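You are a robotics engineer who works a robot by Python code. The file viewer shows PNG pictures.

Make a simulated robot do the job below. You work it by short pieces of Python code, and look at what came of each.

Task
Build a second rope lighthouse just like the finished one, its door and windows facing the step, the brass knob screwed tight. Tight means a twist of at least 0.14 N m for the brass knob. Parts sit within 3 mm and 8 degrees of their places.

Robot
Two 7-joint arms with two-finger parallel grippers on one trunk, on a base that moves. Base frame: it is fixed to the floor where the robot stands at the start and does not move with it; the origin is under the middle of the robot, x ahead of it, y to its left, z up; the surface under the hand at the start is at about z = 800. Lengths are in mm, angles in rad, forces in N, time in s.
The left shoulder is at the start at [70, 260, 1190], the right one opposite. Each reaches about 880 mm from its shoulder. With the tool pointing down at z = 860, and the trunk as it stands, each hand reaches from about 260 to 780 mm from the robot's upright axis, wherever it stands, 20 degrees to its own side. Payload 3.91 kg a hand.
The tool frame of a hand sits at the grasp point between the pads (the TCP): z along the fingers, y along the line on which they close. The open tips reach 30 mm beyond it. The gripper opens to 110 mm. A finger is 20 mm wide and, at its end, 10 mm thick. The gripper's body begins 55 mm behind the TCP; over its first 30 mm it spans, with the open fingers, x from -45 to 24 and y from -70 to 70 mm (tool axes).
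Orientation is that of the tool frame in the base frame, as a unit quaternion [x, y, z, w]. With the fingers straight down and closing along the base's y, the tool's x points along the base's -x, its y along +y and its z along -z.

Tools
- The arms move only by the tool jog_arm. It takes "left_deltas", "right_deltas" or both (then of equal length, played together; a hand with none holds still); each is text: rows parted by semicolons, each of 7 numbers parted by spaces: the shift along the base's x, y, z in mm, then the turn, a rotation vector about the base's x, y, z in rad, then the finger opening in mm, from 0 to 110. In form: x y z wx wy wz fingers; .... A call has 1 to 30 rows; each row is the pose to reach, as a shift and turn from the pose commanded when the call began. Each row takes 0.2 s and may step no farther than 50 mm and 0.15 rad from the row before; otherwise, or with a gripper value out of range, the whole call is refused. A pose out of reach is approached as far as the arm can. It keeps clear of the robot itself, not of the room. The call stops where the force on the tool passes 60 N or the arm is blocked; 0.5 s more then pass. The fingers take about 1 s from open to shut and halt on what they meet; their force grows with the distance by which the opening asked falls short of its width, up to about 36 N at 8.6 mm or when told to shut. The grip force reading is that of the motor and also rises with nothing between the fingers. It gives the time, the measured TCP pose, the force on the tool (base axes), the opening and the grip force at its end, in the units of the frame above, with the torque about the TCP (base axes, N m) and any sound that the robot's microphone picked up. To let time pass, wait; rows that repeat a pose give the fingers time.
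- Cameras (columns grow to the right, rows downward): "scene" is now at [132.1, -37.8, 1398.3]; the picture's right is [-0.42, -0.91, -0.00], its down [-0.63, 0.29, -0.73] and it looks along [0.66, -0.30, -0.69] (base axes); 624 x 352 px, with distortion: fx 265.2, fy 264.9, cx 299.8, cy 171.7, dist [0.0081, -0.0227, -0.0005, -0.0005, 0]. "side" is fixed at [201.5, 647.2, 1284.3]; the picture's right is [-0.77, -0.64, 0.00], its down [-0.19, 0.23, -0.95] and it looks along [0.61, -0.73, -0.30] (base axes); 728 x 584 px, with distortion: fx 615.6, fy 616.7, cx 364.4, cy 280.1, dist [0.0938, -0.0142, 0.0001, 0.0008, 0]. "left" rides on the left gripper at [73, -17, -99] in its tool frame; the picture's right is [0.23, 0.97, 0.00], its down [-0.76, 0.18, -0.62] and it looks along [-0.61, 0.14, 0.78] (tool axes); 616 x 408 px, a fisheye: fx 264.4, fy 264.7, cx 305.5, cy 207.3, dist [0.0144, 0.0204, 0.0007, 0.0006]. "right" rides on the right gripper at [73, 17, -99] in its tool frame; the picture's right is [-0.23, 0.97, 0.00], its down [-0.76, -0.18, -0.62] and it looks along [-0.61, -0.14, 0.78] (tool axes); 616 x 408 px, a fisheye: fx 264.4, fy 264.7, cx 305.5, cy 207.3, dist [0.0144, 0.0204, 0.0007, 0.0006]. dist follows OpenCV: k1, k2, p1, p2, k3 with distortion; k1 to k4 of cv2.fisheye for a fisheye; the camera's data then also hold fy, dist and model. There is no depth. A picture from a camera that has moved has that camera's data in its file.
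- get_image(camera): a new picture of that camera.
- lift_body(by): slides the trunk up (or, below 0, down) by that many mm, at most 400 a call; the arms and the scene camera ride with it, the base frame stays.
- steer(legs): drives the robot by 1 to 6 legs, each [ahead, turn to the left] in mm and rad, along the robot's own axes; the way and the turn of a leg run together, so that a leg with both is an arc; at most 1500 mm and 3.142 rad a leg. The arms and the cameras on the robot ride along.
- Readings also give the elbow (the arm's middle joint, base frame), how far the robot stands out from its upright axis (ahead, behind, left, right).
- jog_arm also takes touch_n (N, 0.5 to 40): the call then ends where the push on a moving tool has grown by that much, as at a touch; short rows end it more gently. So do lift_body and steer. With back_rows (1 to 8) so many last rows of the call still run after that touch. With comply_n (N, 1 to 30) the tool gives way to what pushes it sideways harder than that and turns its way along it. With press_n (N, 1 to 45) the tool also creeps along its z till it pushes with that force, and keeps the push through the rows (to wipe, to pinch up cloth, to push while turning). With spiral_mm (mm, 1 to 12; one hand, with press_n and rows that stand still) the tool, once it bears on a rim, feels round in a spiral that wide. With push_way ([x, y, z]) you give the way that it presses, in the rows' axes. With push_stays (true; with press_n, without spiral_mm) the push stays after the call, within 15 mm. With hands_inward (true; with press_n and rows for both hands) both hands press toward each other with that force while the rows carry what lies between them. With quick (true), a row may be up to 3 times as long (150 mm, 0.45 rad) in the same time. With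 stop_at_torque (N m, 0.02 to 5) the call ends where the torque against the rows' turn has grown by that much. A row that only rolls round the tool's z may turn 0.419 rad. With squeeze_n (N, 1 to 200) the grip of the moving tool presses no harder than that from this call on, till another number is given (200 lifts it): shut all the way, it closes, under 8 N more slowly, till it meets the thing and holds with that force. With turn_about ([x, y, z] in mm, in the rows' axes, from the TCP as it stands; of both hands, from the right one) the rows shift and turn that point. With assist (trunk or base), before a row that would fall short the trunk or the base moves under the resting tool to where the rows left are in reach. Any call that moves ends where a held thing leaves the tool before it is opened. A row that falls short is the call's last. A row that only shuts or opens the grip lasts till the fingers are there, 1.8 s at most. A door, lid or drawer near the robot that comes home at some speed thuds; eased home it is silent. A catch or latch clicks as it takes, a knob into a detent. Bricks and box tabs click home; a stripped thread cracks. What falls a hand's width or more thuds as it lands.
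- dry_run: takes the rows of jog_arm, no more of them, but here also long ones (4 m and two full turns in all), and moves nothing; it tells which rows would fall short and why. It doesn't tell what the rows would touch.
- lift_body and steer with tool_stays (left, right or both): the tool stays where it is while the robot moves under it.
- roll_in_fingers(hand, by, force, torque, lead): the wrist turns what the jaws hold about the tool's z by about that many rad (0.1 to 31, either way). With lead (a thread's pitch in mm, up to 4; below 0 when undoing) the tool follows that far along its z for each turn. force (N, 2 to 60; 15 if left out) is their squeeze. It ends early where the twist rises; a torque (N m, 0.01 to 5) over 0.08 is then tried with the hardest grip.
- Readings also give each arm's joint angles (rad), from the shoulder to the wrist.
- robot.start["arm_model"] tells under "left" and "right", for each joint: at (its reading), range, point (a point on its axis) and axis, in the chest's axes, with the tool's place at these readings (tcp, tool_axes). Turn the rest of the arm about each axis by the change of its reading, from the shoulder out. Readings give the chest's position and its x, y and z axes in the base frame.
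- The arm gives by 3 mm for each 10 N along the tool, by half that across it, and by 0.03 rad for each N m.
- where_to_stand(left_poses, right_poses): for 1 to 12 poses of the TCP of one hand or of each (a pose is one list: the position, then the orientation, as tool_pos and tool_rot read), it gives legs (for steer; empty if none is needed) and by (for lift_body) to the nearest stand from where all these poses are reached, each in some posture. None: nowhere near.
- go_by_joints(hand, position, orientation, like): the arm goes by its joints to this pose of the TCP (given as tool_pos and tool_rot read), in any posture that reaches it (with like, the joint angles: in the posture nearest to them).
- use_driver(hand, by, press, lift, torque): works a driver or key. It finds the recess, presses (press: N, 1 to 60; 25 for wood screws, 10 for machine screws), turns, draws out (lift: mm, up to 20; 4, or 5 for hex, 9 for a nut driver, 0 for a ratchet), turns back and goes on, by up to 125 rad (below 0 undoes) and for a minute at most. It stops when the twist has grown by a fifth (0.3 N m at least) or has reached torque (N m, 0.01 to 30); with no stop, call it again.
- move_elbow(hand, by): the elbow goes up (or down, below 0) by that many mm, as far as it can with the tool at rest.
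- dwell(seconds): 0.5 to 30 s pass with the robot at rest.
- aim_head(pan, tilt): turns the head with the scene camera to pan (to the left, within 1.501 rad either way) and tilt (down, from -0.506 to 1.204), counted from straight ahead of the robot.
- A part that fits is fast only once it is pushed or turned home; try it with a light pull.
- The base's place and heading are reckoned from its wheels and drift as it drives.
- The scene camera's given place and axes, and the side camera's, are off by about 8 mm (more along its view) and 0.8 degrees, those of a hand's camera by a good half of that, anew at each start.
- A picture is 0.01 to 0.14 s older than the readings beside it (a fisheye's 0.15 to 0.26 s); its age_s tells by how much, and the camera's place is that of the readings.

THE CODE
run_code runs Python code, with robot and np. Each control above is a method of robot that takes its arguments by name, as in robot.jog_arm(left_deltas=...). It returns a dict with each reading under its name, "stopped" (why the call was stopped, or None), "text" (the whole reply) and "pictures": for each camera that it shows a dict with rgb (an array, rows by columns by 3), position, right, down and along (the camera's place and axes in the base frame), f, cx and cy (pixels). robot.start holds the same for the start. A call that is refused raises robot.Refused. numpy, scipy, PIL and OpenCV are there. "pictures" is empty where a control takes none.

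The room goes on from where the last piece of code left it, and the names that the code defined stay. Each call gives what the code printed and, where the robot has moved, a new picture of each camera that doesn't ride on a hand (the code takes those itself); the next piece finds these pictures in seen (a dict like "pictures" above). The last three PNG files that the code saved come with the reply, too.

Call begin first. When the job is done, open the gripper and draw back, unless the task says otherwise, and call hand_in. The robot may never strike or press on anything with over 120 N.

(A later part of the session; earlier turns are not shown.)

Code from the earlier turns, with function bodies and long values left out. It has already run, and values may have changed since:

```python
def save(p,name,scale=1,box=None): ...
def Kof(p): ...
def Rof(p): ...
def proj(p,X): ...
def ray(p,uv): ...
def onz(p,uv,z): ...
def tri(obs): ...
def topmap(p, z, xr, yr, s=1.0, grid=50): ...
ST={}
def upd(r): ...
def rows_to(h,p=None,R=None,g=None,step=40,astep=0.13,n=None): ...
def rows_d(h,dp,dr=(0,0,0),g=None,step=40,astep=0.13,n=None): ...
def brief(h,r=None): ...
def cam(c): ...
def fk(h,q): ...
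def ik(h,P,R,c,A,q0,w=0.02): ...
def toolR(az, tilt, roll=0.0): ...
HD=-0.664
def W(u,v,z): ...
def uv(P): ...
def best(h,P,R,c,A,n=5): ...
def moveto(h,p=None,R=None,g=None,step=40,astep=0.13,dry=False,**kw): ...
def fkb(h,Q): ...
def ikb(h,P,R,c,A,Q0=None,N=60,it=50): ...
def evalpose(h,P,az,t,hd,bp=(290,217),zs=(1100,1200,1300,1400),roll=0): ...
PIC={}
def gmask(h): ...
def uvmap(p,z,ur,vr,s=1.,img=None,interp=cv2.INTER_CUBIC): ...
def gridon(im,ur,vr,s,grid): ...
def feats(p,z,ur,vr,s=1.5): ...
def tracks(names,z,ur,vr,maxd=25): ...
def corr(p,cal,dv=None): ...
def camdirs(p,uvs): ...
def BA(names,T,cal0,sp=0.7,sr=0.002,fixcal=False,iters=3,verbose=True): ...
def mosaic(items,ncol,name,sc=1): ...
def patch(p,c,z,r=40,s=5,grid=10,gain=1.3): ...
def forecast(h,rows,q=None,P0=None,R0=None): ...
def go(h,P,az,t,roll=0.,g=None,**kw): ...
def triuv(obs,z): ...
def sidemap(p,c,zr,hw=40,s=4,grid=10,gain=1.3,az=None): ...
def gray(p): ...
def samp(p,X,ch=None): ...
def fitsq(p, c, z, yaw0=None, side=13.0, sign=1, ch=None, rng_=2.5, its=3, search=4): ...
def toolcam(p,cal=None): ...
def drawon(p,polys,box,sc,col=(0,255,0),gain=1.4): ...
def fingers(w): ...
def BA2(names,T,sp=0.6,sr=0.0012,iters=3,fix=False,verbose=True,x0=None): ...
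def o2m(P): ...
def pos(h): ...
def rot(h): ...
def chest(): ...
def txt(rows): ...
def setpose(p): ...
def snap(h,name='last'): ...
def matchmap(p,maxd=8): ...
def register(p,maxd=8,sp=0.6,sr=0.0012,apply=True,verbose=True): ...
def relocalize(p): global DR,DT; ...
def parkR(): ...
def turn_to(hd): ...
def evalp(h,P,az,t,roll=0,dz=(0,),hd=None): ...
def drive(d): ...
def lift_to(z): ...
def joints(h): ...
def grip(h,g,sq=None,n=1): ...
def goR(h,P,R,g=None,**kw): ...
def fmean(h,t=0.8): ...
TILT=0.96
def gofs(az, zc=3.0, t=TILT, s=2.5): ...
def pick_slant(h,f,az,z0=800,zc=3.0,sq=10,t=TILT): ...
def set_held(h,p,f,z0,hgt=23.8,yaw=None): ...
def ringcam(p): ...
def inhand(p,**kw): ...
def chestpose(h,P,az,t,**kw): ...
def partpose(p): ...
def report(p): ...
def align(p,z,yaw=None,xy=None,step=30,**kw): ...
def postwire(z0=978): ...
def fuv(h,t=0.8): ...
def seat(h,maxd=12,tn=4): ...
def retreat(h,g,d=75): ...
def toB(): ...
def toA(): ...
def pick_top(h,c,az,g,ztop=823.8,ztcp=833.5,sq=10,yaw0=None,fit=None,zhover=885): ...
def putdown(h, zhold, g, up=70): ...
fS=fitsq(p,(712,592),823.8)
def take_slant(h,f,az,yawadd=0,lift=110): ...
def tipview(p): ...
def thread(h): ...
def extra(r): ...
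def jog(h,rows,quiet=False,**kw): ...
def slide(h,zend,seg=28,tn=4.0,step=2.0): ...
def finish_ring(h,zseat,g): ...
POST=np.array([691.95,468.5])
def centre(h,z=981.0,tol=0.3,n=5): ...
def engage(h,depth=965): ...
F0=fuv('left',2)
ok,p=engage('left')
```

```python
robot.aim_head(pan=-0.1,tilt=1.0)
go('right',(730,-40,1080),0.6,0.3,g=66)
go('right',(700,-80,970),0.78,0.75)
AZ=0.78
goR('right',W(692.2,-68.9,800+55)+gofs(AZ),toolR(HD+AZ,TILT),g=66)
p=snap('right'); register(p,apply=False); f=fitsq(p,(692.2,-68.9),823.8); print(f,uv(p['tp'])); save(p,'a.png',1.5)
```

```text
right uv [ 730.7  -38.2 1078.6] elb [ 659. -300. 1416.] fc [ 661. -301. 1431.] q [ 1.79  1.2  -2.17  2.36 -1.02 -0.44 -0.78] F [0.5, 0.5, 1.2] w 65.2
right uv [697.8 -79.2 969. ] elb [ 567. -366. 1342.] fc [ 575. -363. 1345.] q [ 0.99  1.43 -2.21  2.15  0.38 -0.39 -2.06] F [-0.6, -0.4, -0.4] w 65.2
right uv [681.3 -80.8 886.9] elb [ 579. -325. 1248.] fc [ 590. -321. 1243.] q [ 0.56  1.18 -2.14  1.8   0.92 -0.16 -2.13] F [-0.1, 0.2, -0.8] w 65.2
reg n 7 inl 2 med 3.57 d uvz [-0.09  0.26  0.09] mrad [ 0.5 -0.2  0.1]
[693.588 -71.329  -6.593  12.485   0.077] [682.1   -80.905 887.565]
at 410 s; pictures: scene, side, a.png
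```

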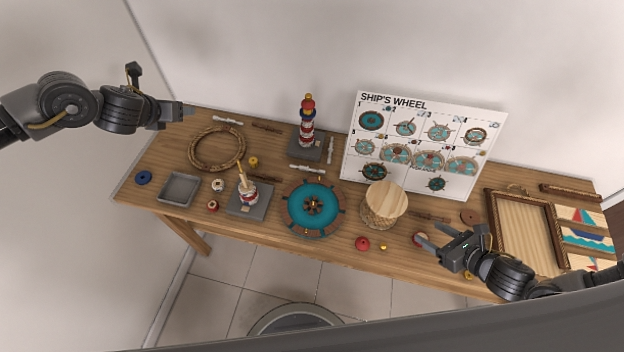

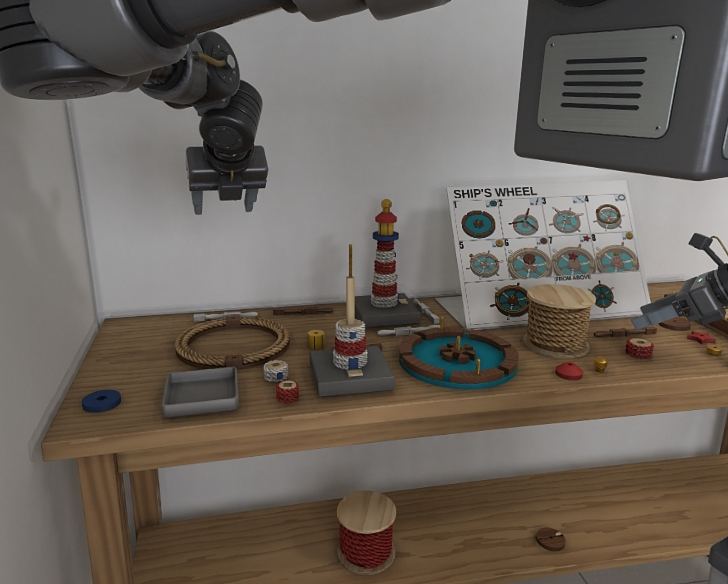

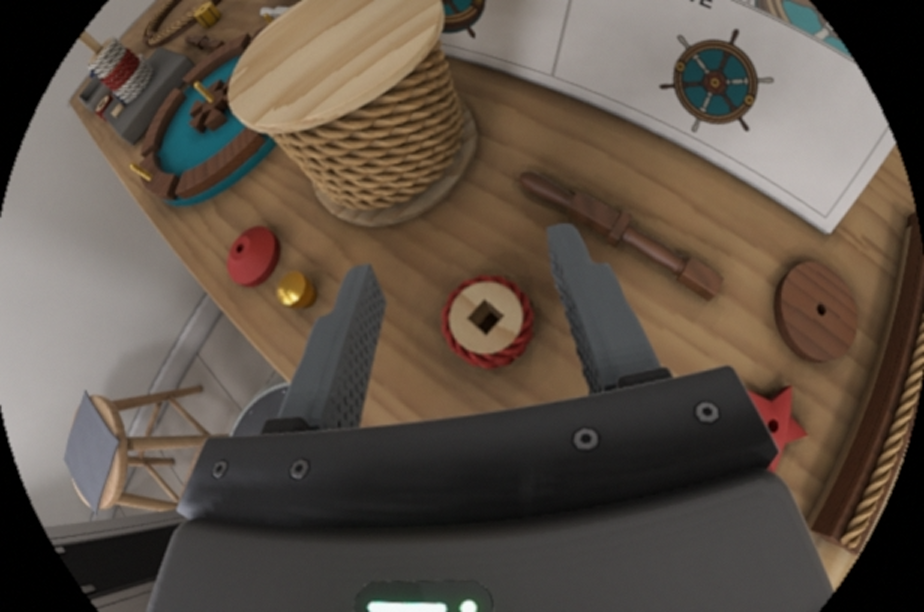

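```python
p=take_slant('right',f,AZ,lift=160); save(p,'a.png',1.5)
mosaic([patch(ringcam(p),(0,0),23.8,30,8,5,1.2)],1,'b.png')
```

```text
ring [693.509 -71.216  -6.767  12.611   0.057] d [-0.015  0.596 -9.842]
grip right w 44.7 gf 9.9 F [0.2, -0.2, 1.5]
[693.416 -71.753  -7.215  12.518   0.057] [682.68  -82.454 827.53 ] in tool [-4.111 -0.049 21.308]
held [-13.967  -0.033  28.153]
inhand [ 0.036  0.473 -3.767 11.95   0.615] 44.7
at 418 s; pictures: scene, side, a.png, b.png
```

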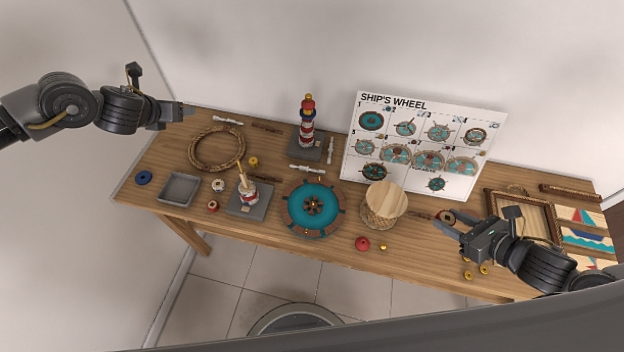

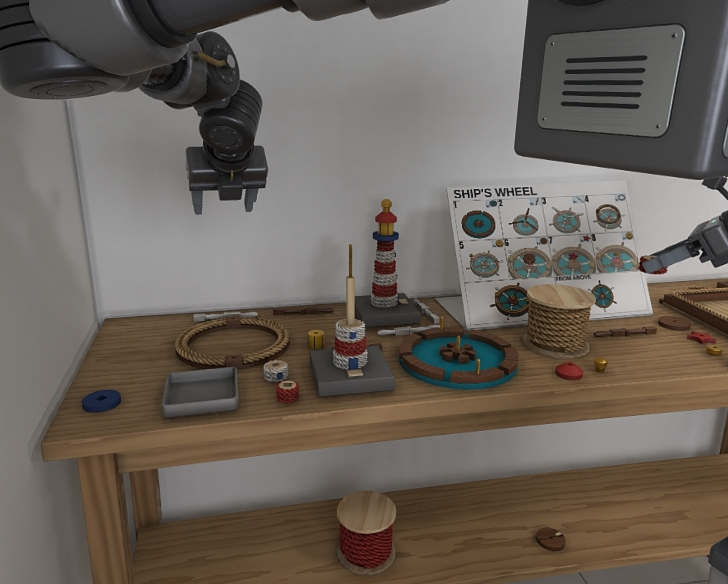

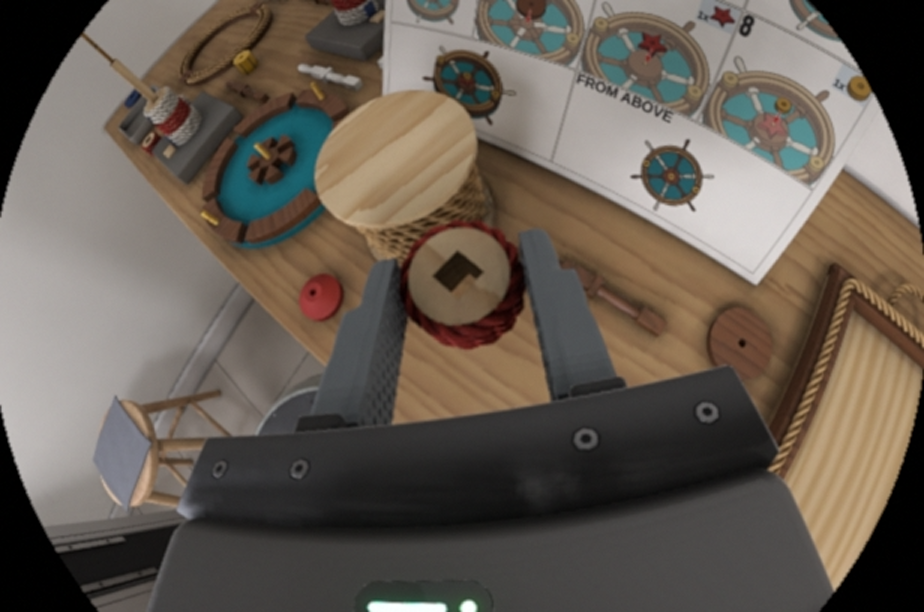

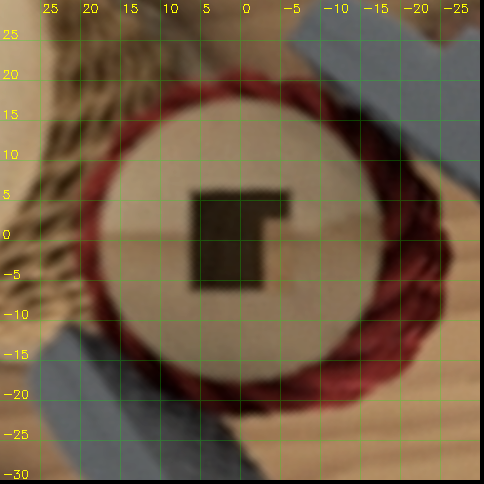

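```python
go('right',(760,20,1040),0.8,TILT)
go('right',(750,250,1090),0.85,TILT)
go('right',(685,440,1095),0.9,TILT)
p=snap('right'); register(p); report(p)
p=thread('right')
```

```text
right uv [ 758.5   20.4 1040.4] elb [ 604. -340. 1320.] fc [ 603. -342. 1321.] q [ 1.    1.32 -1.97  2.22  0.36 -0.51 -2.03] F [0.0, 0.3, -0.7] w 44.7
right uv [ 752.1  251.  1089.8] elb [ 732. -146. 1295.] fc [ 741. -146. 1300.] q [ 1.25  0.71 -1.88  2.2  -0.06 -1.04 -1.54] F [0.0, 0.1, 0.4] w 44.7
right uv [ 684.6  437.8 1096.2] elb [ 729.   70. 1269.] fc [ 730.   65. 1272.] q [ 1.22  0.13 -1.65  1.89 -0.74 -1.19 -0.98] F [-0.3, 0.1, -0.8] w 44.7
reg n 40 inl 26 med 0.72 d uvz [-1.04  0.79 -1.08] mrad [2.7 1.2 1. ]
part uvz [ 693.31  453.16 1068.67] err [  1.36 -15.34] rot(u,v,z) deg [-0.07 -0.05 -0.69]
right uv [ 682.   454.6 1071.3] elb [ 727.   83. 1272.] fc [ 727.   79. 1275.] q [ 1.25  0.1  -1.79  1.81 -0.52 -1.14 -1.07] F [0.5, 0.2, 0.1] w 44.7
reg n 35 inl 27 med 0.47 d uvz [-0.4   0.73 -0.57] mrad [ 1.6 -0.1  1.1]
part uvz [ 691.31  467.46 1043.2 ] err [-0.64 -1.04] rot(u,v,z) deg [-0.12  0.32  0.06]
right uv [ 683.2  455.  1034.8] elb [ 723.   95. 1279.] fc [ 725.   91. 1276.] q [ 1.27  0.07 -1.98  1.74 -0.28 -1.11 -1.14] F [-0.7, 0.5, 0.3] w 44.7
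reg n 29 inl 22 med 0.64 d uvz [-0.58  0.7  -0.19] mrad [1.2 0.1 1.3]
part uvz [ 692.24  468.42 1007.7 ] err [ 0.29 -0.08] rot(u,v,z) deg [ 0.01 -0.22  0.04]
inhand [ 0.025 -0.079  0.267 12.494  0.366]
right uv [ 682.6  456.3 1011.2] elb [ 719.  101. 1273.] fc [ 720.   99. 1272.] q [ 1.26  0.04 -2.06  1.69 -0.17 -1.1  -1.16] F [0.1, 0.1, -0.2] w 44.7
reg n 44 inl 30 med 0.43 d uvz [-0.53  1.3  -0.3 ] mrad [ 1.2 -0.3  2.6]
part uvz [692.05 469.41 982.74] err [0.1  0.91] rot(u,v,z) deg [-0.03 -0.18 -0.46]
at 432 s; pictures: scene, side, a.png
```

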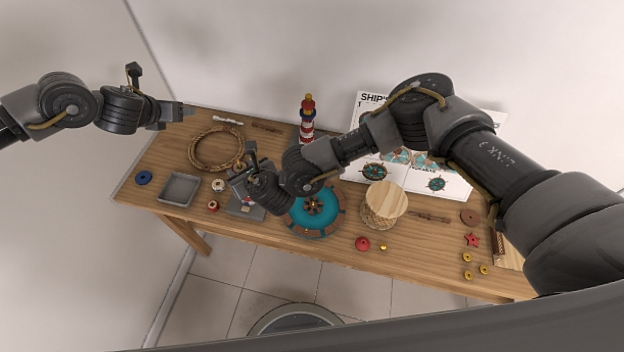

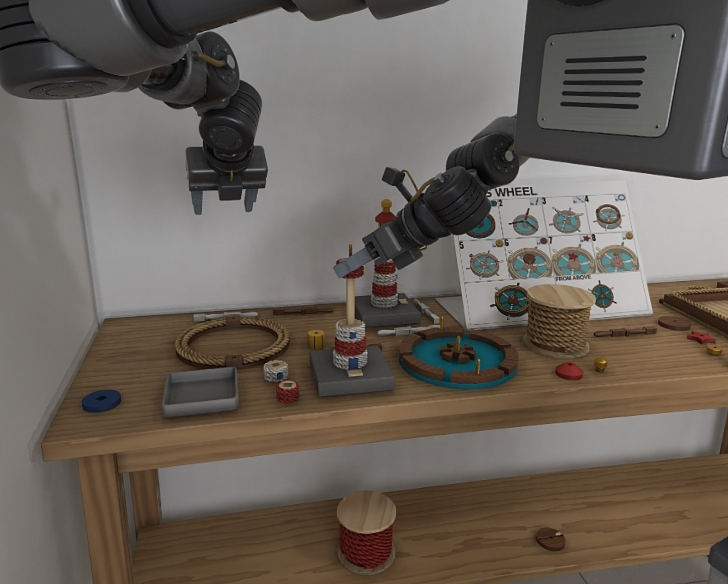

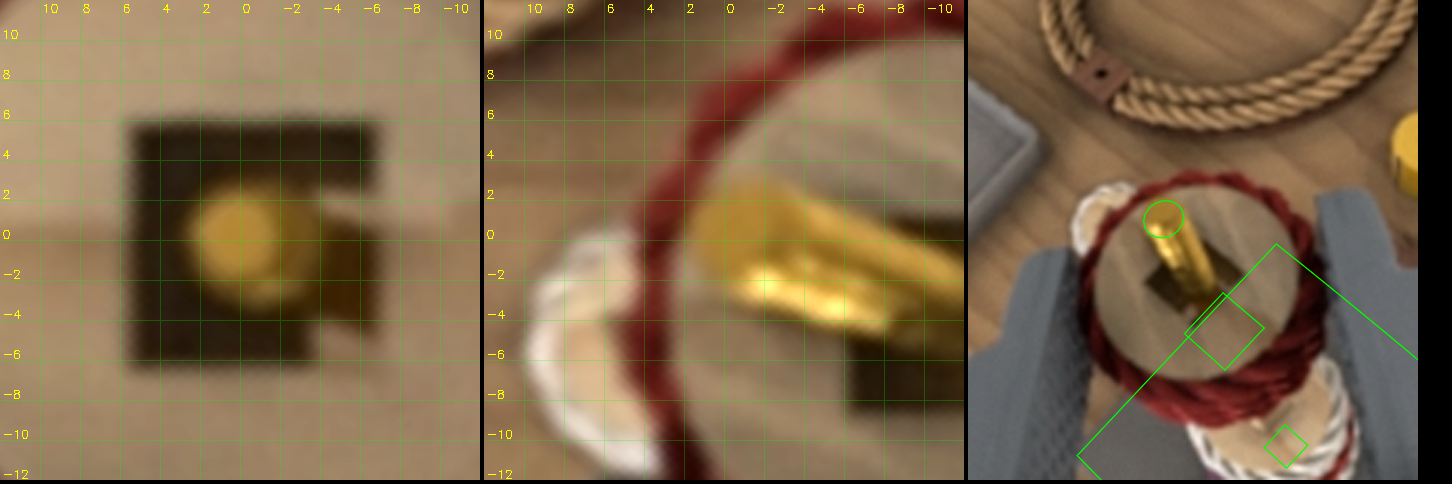

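```python
POST=np.array([692.3,468.6])
F0=fuv('right',2); print('F0',F0)
ok,p=engage('right')
if ok: print(finish_ring('right',898.8,64))
```

```text
F0 [0.243 0.825 0.5  ]
part uvz [692.08 468.2  981.26] err [-0.22 -0.4 ] rot(u,v,z) deg [-0.03 -0.13 -0.47]
part uvz [692.35 468.29 980.98] err [ 0.05 -0.31] rot(u,v,z) deg [-0.03 -0.14 -0.46]
part uvz [692.37 468.26 980.86] err [ 0.07 -0.34] rot(u,v,z) deg [-0.03 -0.14 -0.47]
part uvz [692.32 468.75 981.6 ] err [0.02 0.15] rot(u,v,z) deg [-0.05 -0.11 -0.48]
  STOP stopped in row 17 (right hand): the force on the tool changed by as much as [682.7 455.4 997.2] [-0.7, -0.5, -1.2]
dF [-0.9 -0.7 -1.2]
part uvz [692.18 469.39 968.66] err [-0.12  0.79] rot(u,v,z) deg [-0.11 -0.2  -0.5 ]
dF [-0.7 -1.6 -0.9]
part uvz [692.41 468.73 966.49] err [0.11 0.13] rot(u,v,z) deg [-0.   -0.15 -0.41]
inhand [ 0.072 -0.041  0.554 12.645  0.621]
part uvz [692.49 468.69 937.57] err [0.19 0.09] rot(u,v,z) deg [-0.14  0.39 -0.4 ]
   dF [-1.  -1.7  0.5]
part uvz [692.53 468.55 909.22] err [ 0.23 -0.05] rot(u,v,z) deg [-0.08  0.29 -0.41]
   dF [-0.2 -1.3 -0.1]
part uvz [692.46 469.18 905.42] err [0.16 0.58] rot(u,v,z) deg [-0.04 -0.23  0.02]
   dF [-1.2 -1.4 -0.1]
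  STOP stopped in row 10 (right hand): the force on the tool changed by as much as [683.3 455.2 926.9] [-0.4, -1.0, 0.5]
part uvz [692.34 468.51 899.36] err [ 0.04 -0.09] rot(u,v,z) deg [ 0.12 -0.14  0.06]
   dF [-0.8 -1.   1. ]
grip right w 64.4 gf 0.0 F [0.6, -0.5, 0.5]
reg n 35 inl 22 med 0.72 d uvz [-0.36  1.36 -0.16] mrad [ 1.8 -0.9  1.1]
True
at 466 s; pictures: scene, side, b.png, a.png
```

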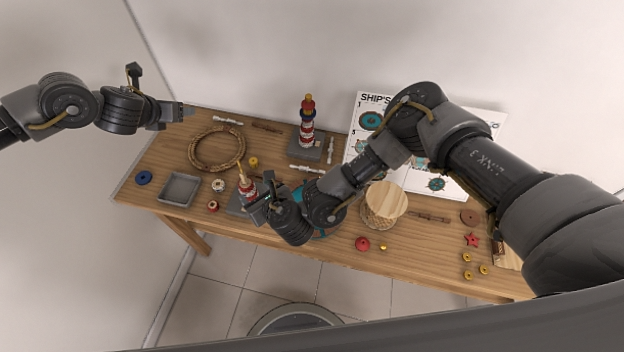

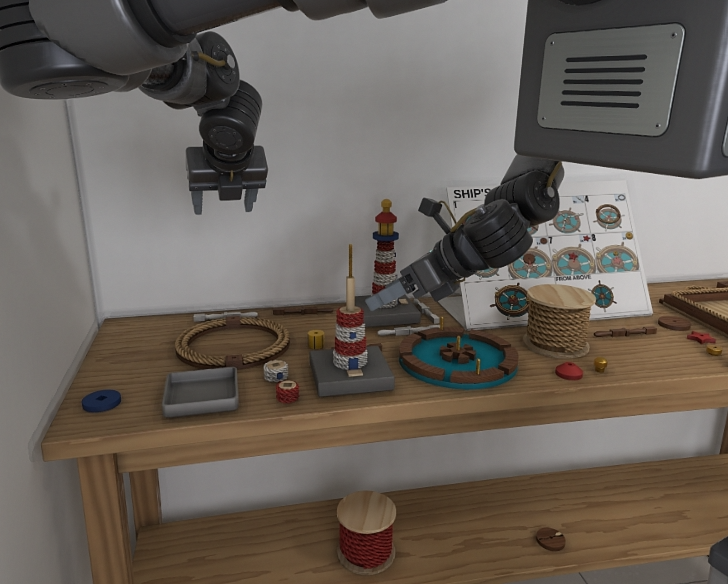

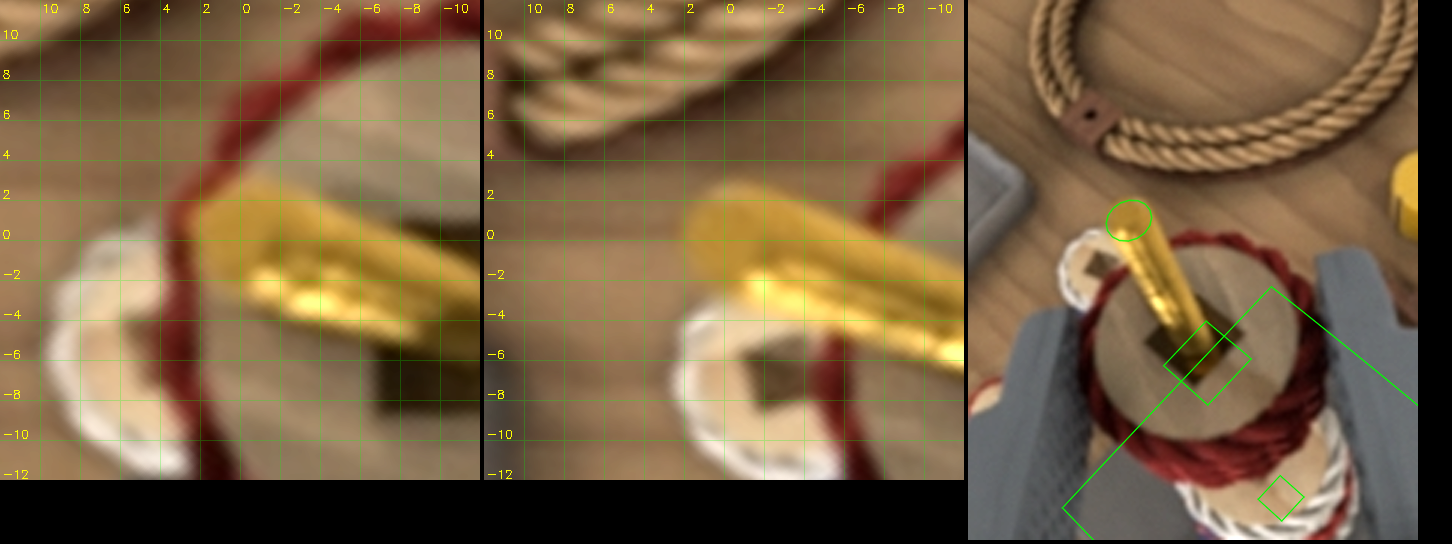

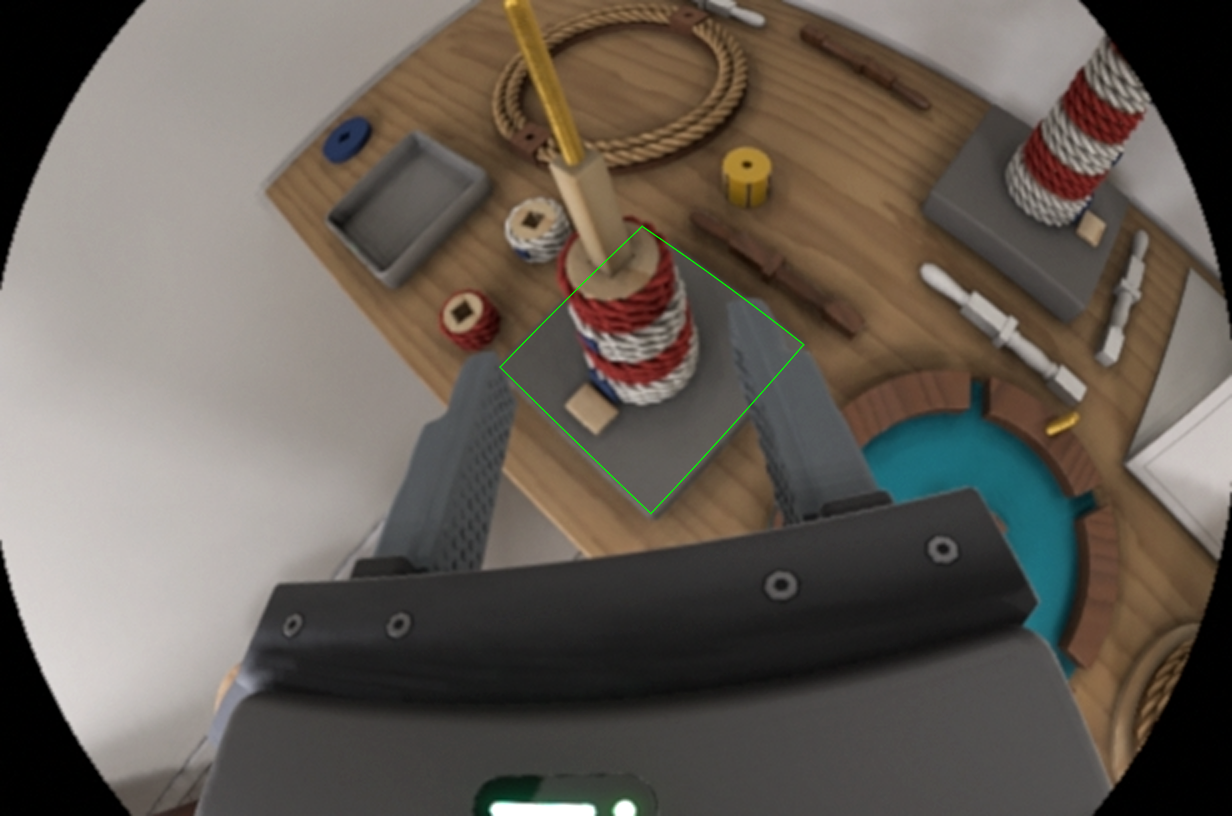

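```python
go('right',(700,300,1040),0.85,0.9)
go('right',(750,130,1120),0.6,0.5)
POST=np.array([692.0,468.5])
AZ=-0.04
goR('left',W(fS[0],fS[1]+10,800+150)+gofs(AZ),toolR(HD+AZ,TILT),g=58)
goR('left',W(fS[0],fS[1],800+55)+gofs(AZ),toolR(HD+AZ,TILT),g=58)
p=snap('left'); f=fitsq(p,fS,823.8); print(f,uv(p['tp'])); save(p,'b.png',1.5)
p=take_slant('left',f,AZ,lift=130); save(p,'a.png',1.5)
```

```text
right uv [ 700.1  298.4 1041.4] elb [ 757.  -35. 1305.] fc [ 760.  -27. 1319.] q [ 1.36  0.41 -2.19  2.13  0.01 -1.19 -1.29] F [0.3, -0.4, 0.0] w 64.4
right uv [ 746.5  130.6 1116.7] elb [ 752. -123. 1456.] fc [ 754. -137. 1438.] q [ 1.82  0.66 -2.11  2.36 -1.05 -0.61 -0.22] F [-0.1, 0.1, 1.0] w 64.4
left uv [697.9 606.  977.7] elb [ 311.  771. 1223.] fc [ 315.  771. 1227.] q [ 0.89  0.85 -1.61  1.78  0.09 -0.61 -1.85] F [-0.2, 0.3, 0.3] w 59.4
left uv [697.6 595.  881.1] elb [ 327.  733. 1174.] fc [ 325.  732. 1170.] q [ 0.77  0.71 -1.68  1.5   0.26 -0.46 -1.92] F [-0.5, 0.8, 0.3] w 62.6
[715.732 590.361  15.334  12.756   0.108] [697.179 595.046 882.01 ]
ring [715.962 589.922  14.8    12.819   0.09 ] d [  0.802   0.182 -13.79 ]
grip left w 40.4 gf 6.0 F [0.9, 0.0, 0.6]
[715.608 589.318  13.862  12.605   0.075] [699.889 590.19  826.614] in tool [-2.938  0.333 21.276]
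held [-12.767   0.404  28.16 ]
inhand [-0.031  0.007 -0.201 12.606  0.071] 40.3
at 482 s; pictures: scene, side, b.png, a.png
```

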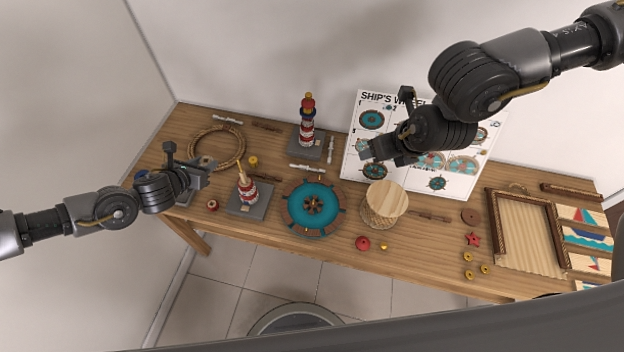

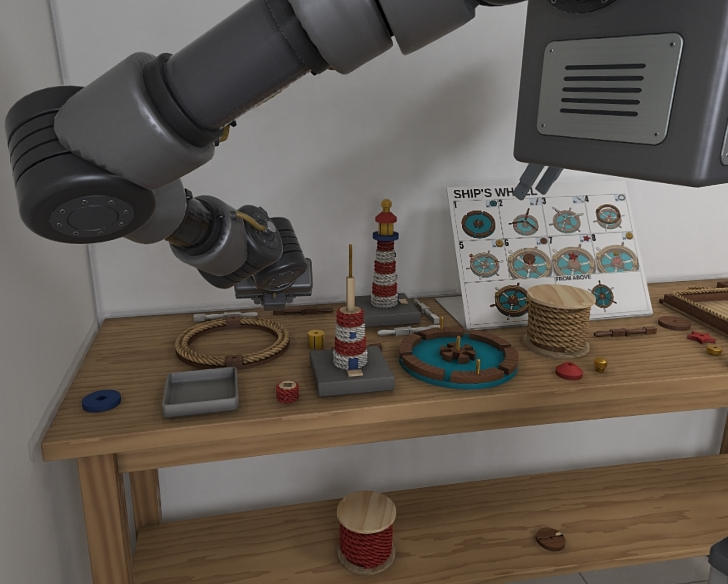

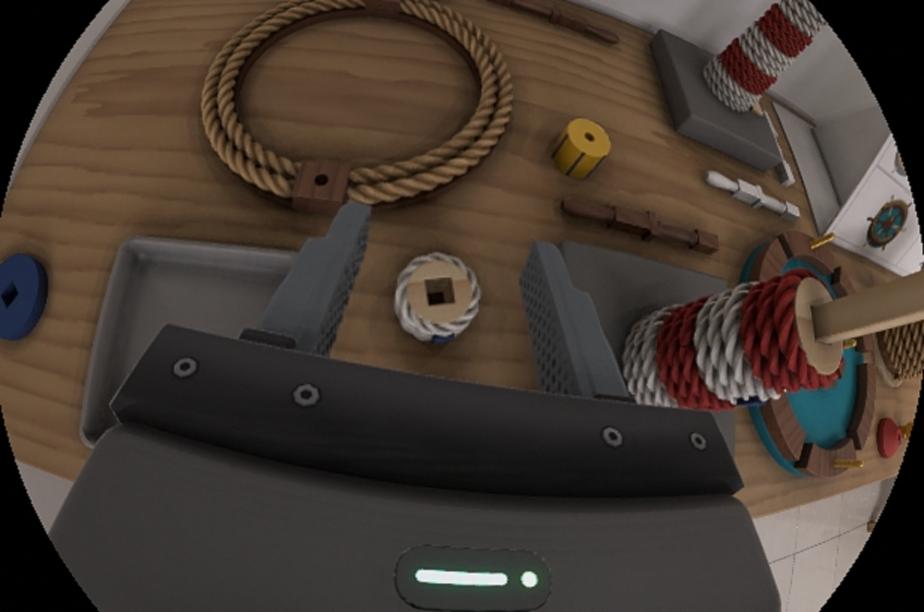

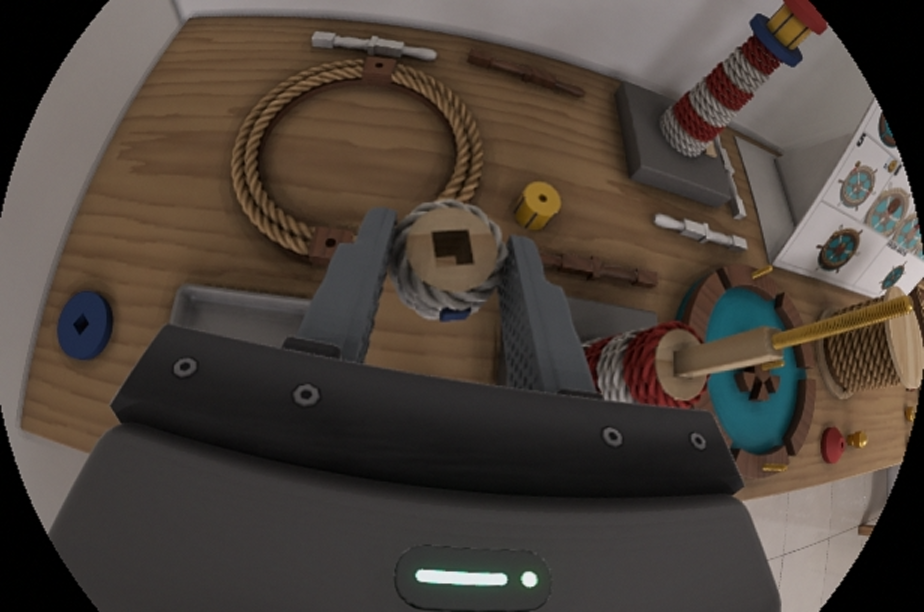

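```python
print(ST['left_grasp_force'])
go('left',(705,585,1100),-0.1,TILT)
go('left',(682,485,1100),-0.28,TILT)
p=snap('left'); register(p); print(inhand(p)); report(p)
p=thread('left')
```

```text
6.3
left uv [ 703.5  585.6 1100.8] elb [ 326.  797. 1290.] fc [ 326.  795. 1290.] q [ 1.15  0.92 -1.54  2.04 -0.35 -0.72 -1.53] F [-0.3, 0.1, -1.0] w 40.3
left uv [ 683.1  483.  1099.5] elb [ 363.  779. 1275.] fc [ 361.  775. 1273.] q [ 1.13  0.8  -1.57  2.16 -0.35 -0.79 -1.57] F [-0.9, -0.2, -1.2] w 40.3
reg n 101 inl 75 med 0.37 d uvz [-1.    0.36  0.32] mrad [ 1.1  1.  -1. ]
[-0.112 -0.009  0.608 12.658  0.094]
part uvz [ 697.29  479.49 1073.75] err [ 5.29 10.99] rot(u,v,z) deg [-0.67  0.16 -0.25]
left uv [ 677.8  472.1 1069.7] elb [ 354.  767. 1241.] fc [ 359.  765. 1245.] q [ 1.03  0.78 -1.58  2.13 -0.21 -0.83 -1.74] F [0.1, 0.8, -1.2] w 40.3
reg n 111 inl 79 med 0.39 d uvz [-0.55 -0.13  0.65] mrad [-0.2  0.2 -0.9]
part uvz [ 691.39  468.28 1043.17] err [-0.61 -0.22] rot(u,v,z) deg [-0.07 -0.22 -0.22]
left uv [ 677.2  474.2 1034.4] elb [ 347.  761. 1220.] fc [ 349.  757. 1221.] q [ 0.94  0.76 -1.59  2.06 -0.09 -0.79 -1.88] F [-0.4, 0.0, 0.1] w 40.3
reg n 117 inl 77 med 0.44 d uvz [-0.91  0.63  0.59] mrad [ 0.7  0.1 -0.3]
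part uvz [ 691.18  469.74 1008.65] err [-0.82  1.24] rot(u,v,z) deg [ 0.43  0.01 -0.18]
inhand [ 0.016 -0.007  0.183 12.576  0.233]
left uv [ 678.1  472.8 1008.7] elb [ 344.  750. 1208.] fc [ 344.  750. 1205.] q [ 0.9   0.74 -1.62  2.    0.02 -0.74 -1.95] F [-0.3, 0.1, -0.4] w 40.3
reg n 104 inl 74 med 0.36 d uvz [-0.11  1.35 -0.05] mrad [ 0.8 -0.4  0.3]
part uvz [692.16 468.71 982.9 ] err [0.16 0.21] rot(u,v,z) deg [-0.05 -0.03 -0.18]
at 492 s; pictures: scene, side, a.png
```

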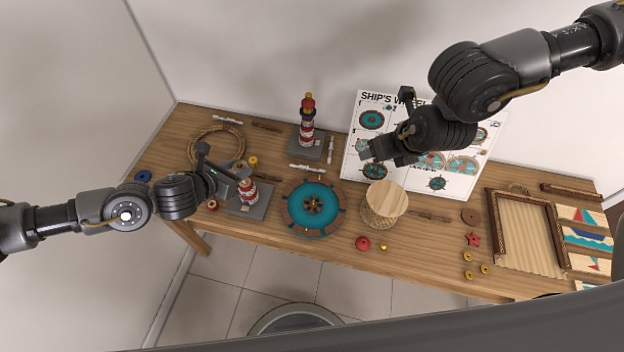

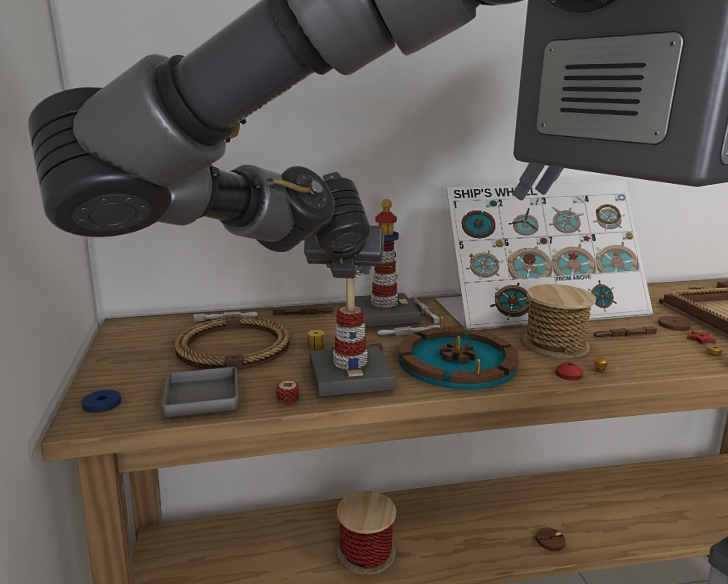

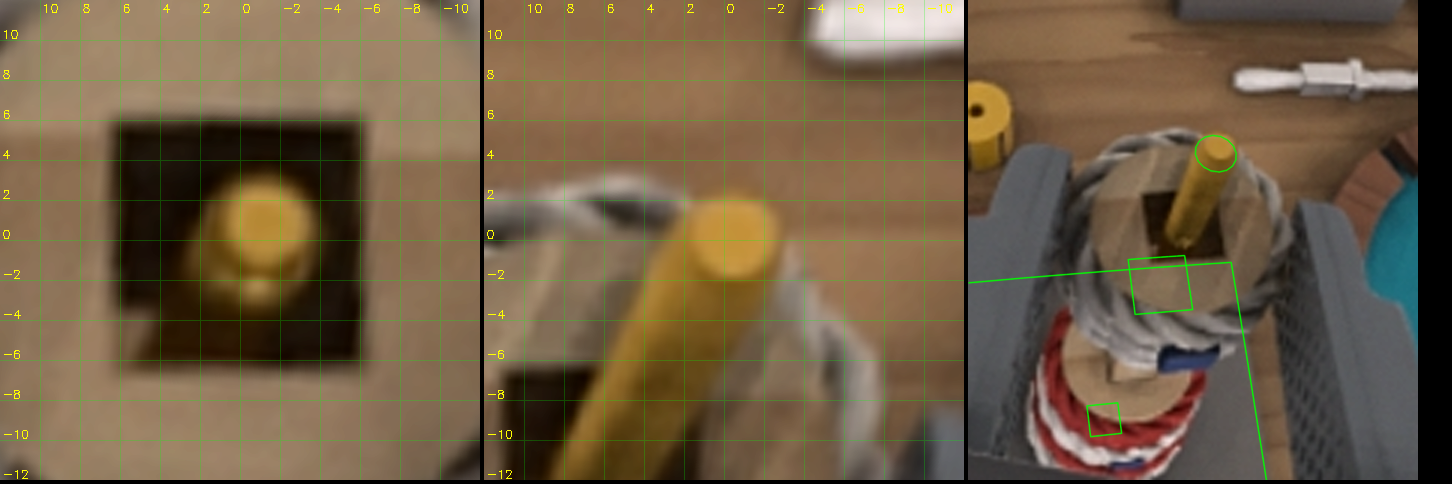

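```python
POST=np.array([692.15,468.45])
F0=fuv('left',2); print('F0',F0)
ok,p=engage('left')
if ok: print(finish_ring('left',923,60))
```

```text
F0 [0.938 0.1   1.   ]
part uvz [692.4  468.69 982.52] err [0.25 0.24] rot(u,v,z) deg [-0.04 -0.05 -0.16]
part uvz [691.89 468.33 980.85] err [-0.26 -0.12] rot(u,v,z) deg [-0.05 -0.07 -0.2 ]
dF [-1.5 -0.4 -0.8]
part uvz [691.3  468.45 964.13] err [-0.85  0.  ] rot(u,v,z) deg [-0.04 -0.09 -0.17]
inhand [ 0.034 -0.111  1.937 12.854  0.622]
part uvz [691.98 468.15 936.91] err [-0.17 -0.3 ] rot(u,v,z) deg [-0.01 -0.07 -0.16]
   dF [-1.2  0.2 -1.3]
part uvz [691.96 468.62 928.58] err [-0.19  0.17] rot(u,v,z) deg [-0.05 -0.08 -0.2 ]
   dF [-1.7 -0.2 -0.5]
  STOP stopped in row 8 (left hand): the force on the tool changed by as much as w [677.5 470.8 950.9] [-0.1, -0.3, 0.4]
part uvz [692.05 468.44 923.6 ] err [-0.1  -0.01] rot(u,v,z) deg [-0.01 -0.09 -0.2 ]
   dF [-1.  -0.3  0.4]
grip left w 60.2 gf 0.1 F [-0.2, 0.1, 0.9]
reg n 77 inl 57 med 0.41 d uvz [-0.31  0.08  0.33] mrad [ 0.4 -0.4 -0.6]
True
at 516 s; pictures: scene, side, b.png, a.png
```

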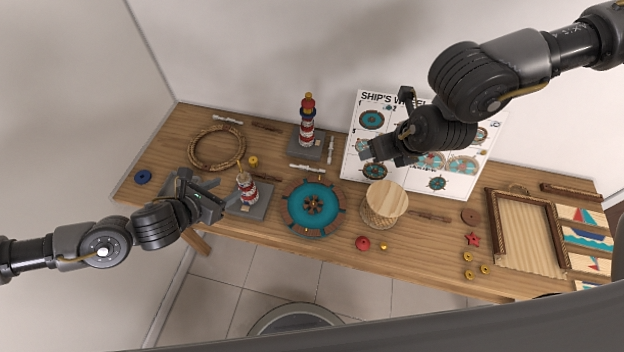

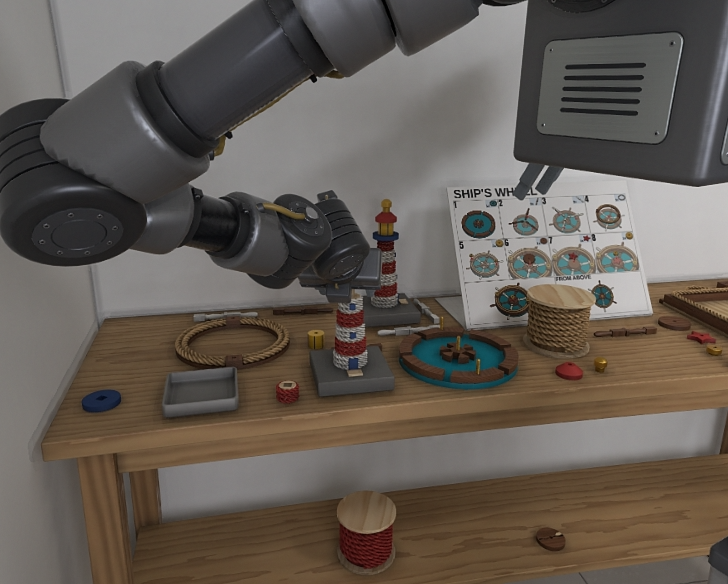

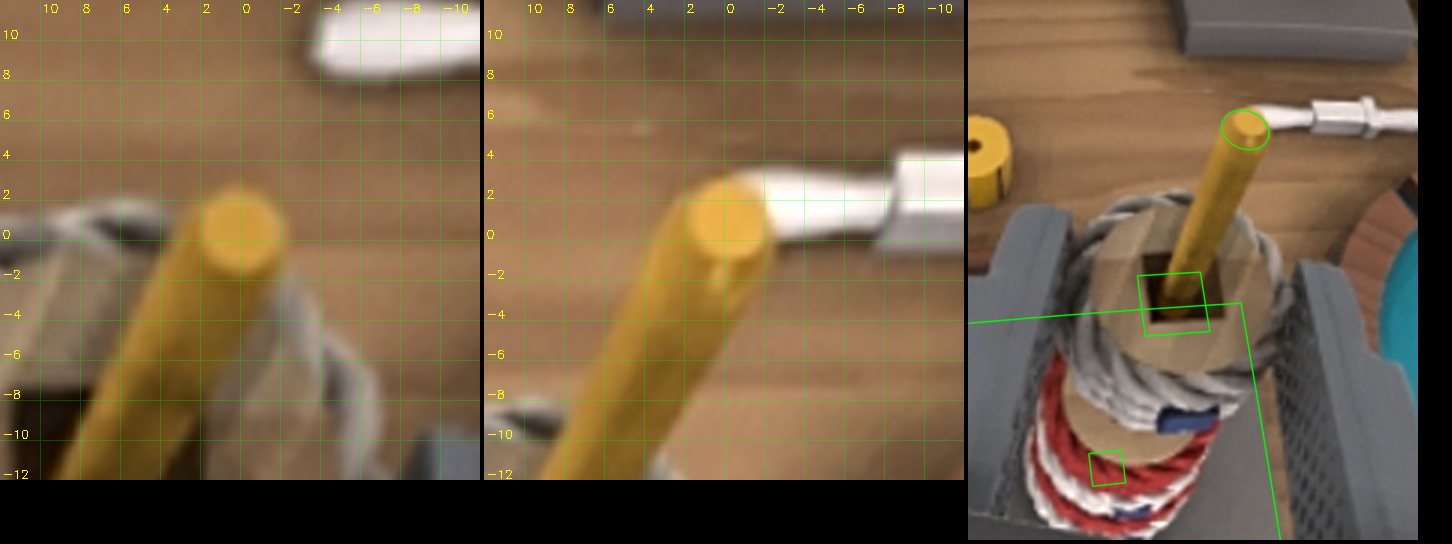

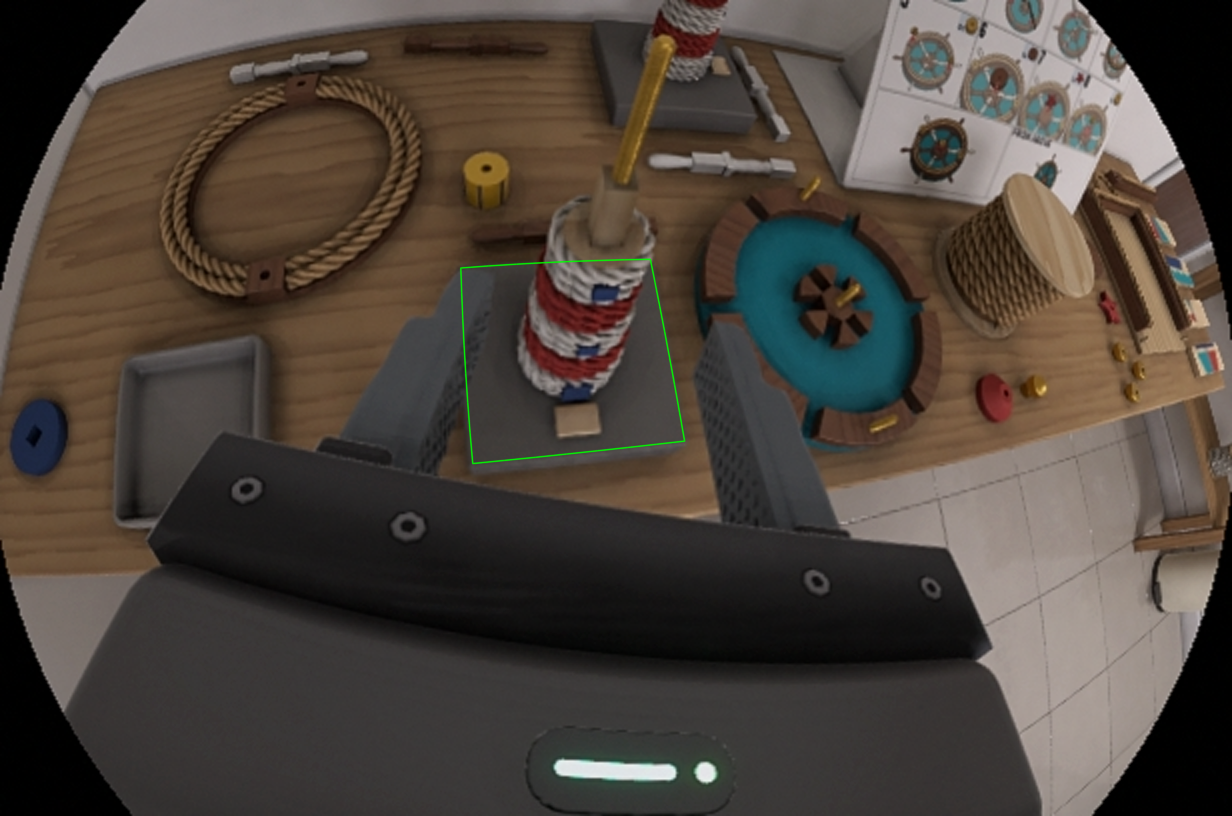

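```python
AZ=-0.33
go('left',(620,560,985),-0.25,TILT,g=50)
goR('left',W(641,577,800+55)+gofs(AZ),toolR(HD+AZ,TILT),g=50)
p=snap('left'); f=fitsq(p,(641,577),823.8); print(f,uv(p['tp'])); save(p,'b.png',1.5)
p=take_slant('left',f,AZ,lift=120); save(p,'a.png',1.5)
```

```text
left uv [620.5 560.4 984.8] elb [ 262.  789. 1230.] fc [ 263.  788. 1229.] q [ 0.8   0.98 -1.62  2.    0.13 -0.54 -2.04] F [0.0, 0.0, 0.0] w 51.1
left uv [623.5 582.  882.7] elb [ 272.  765. 1189.] fc [ 274.  761. 1187.] q [ 0.7   0.87 -1.68  1.63  0.23 -0.21 -2.11] F [-1.1, 0.1, -0.3] w 54.1
[641.189 577.017 -10.455  12.858   0.089] [622.656 582.326 883.937]
ring [642.063 577.359 -11.742  12.827   0.071] d [ -2.348  -0.458 -12.252]
grip left w 35.7 gf 9.7 F [-0.4, 0.3, 0.9]
[641.666 577.499 -11.577  12.763   0.059] [627.916 582.439 826.693] in tool [-3.635  0.248 20.398]
held [-13.457   0.309  27.291]
inhand [ 0.502  0.033 -3.344 12.355  0.71 ] 35.7
at 527 s; pictures: scene, side, b.png, a.png
```

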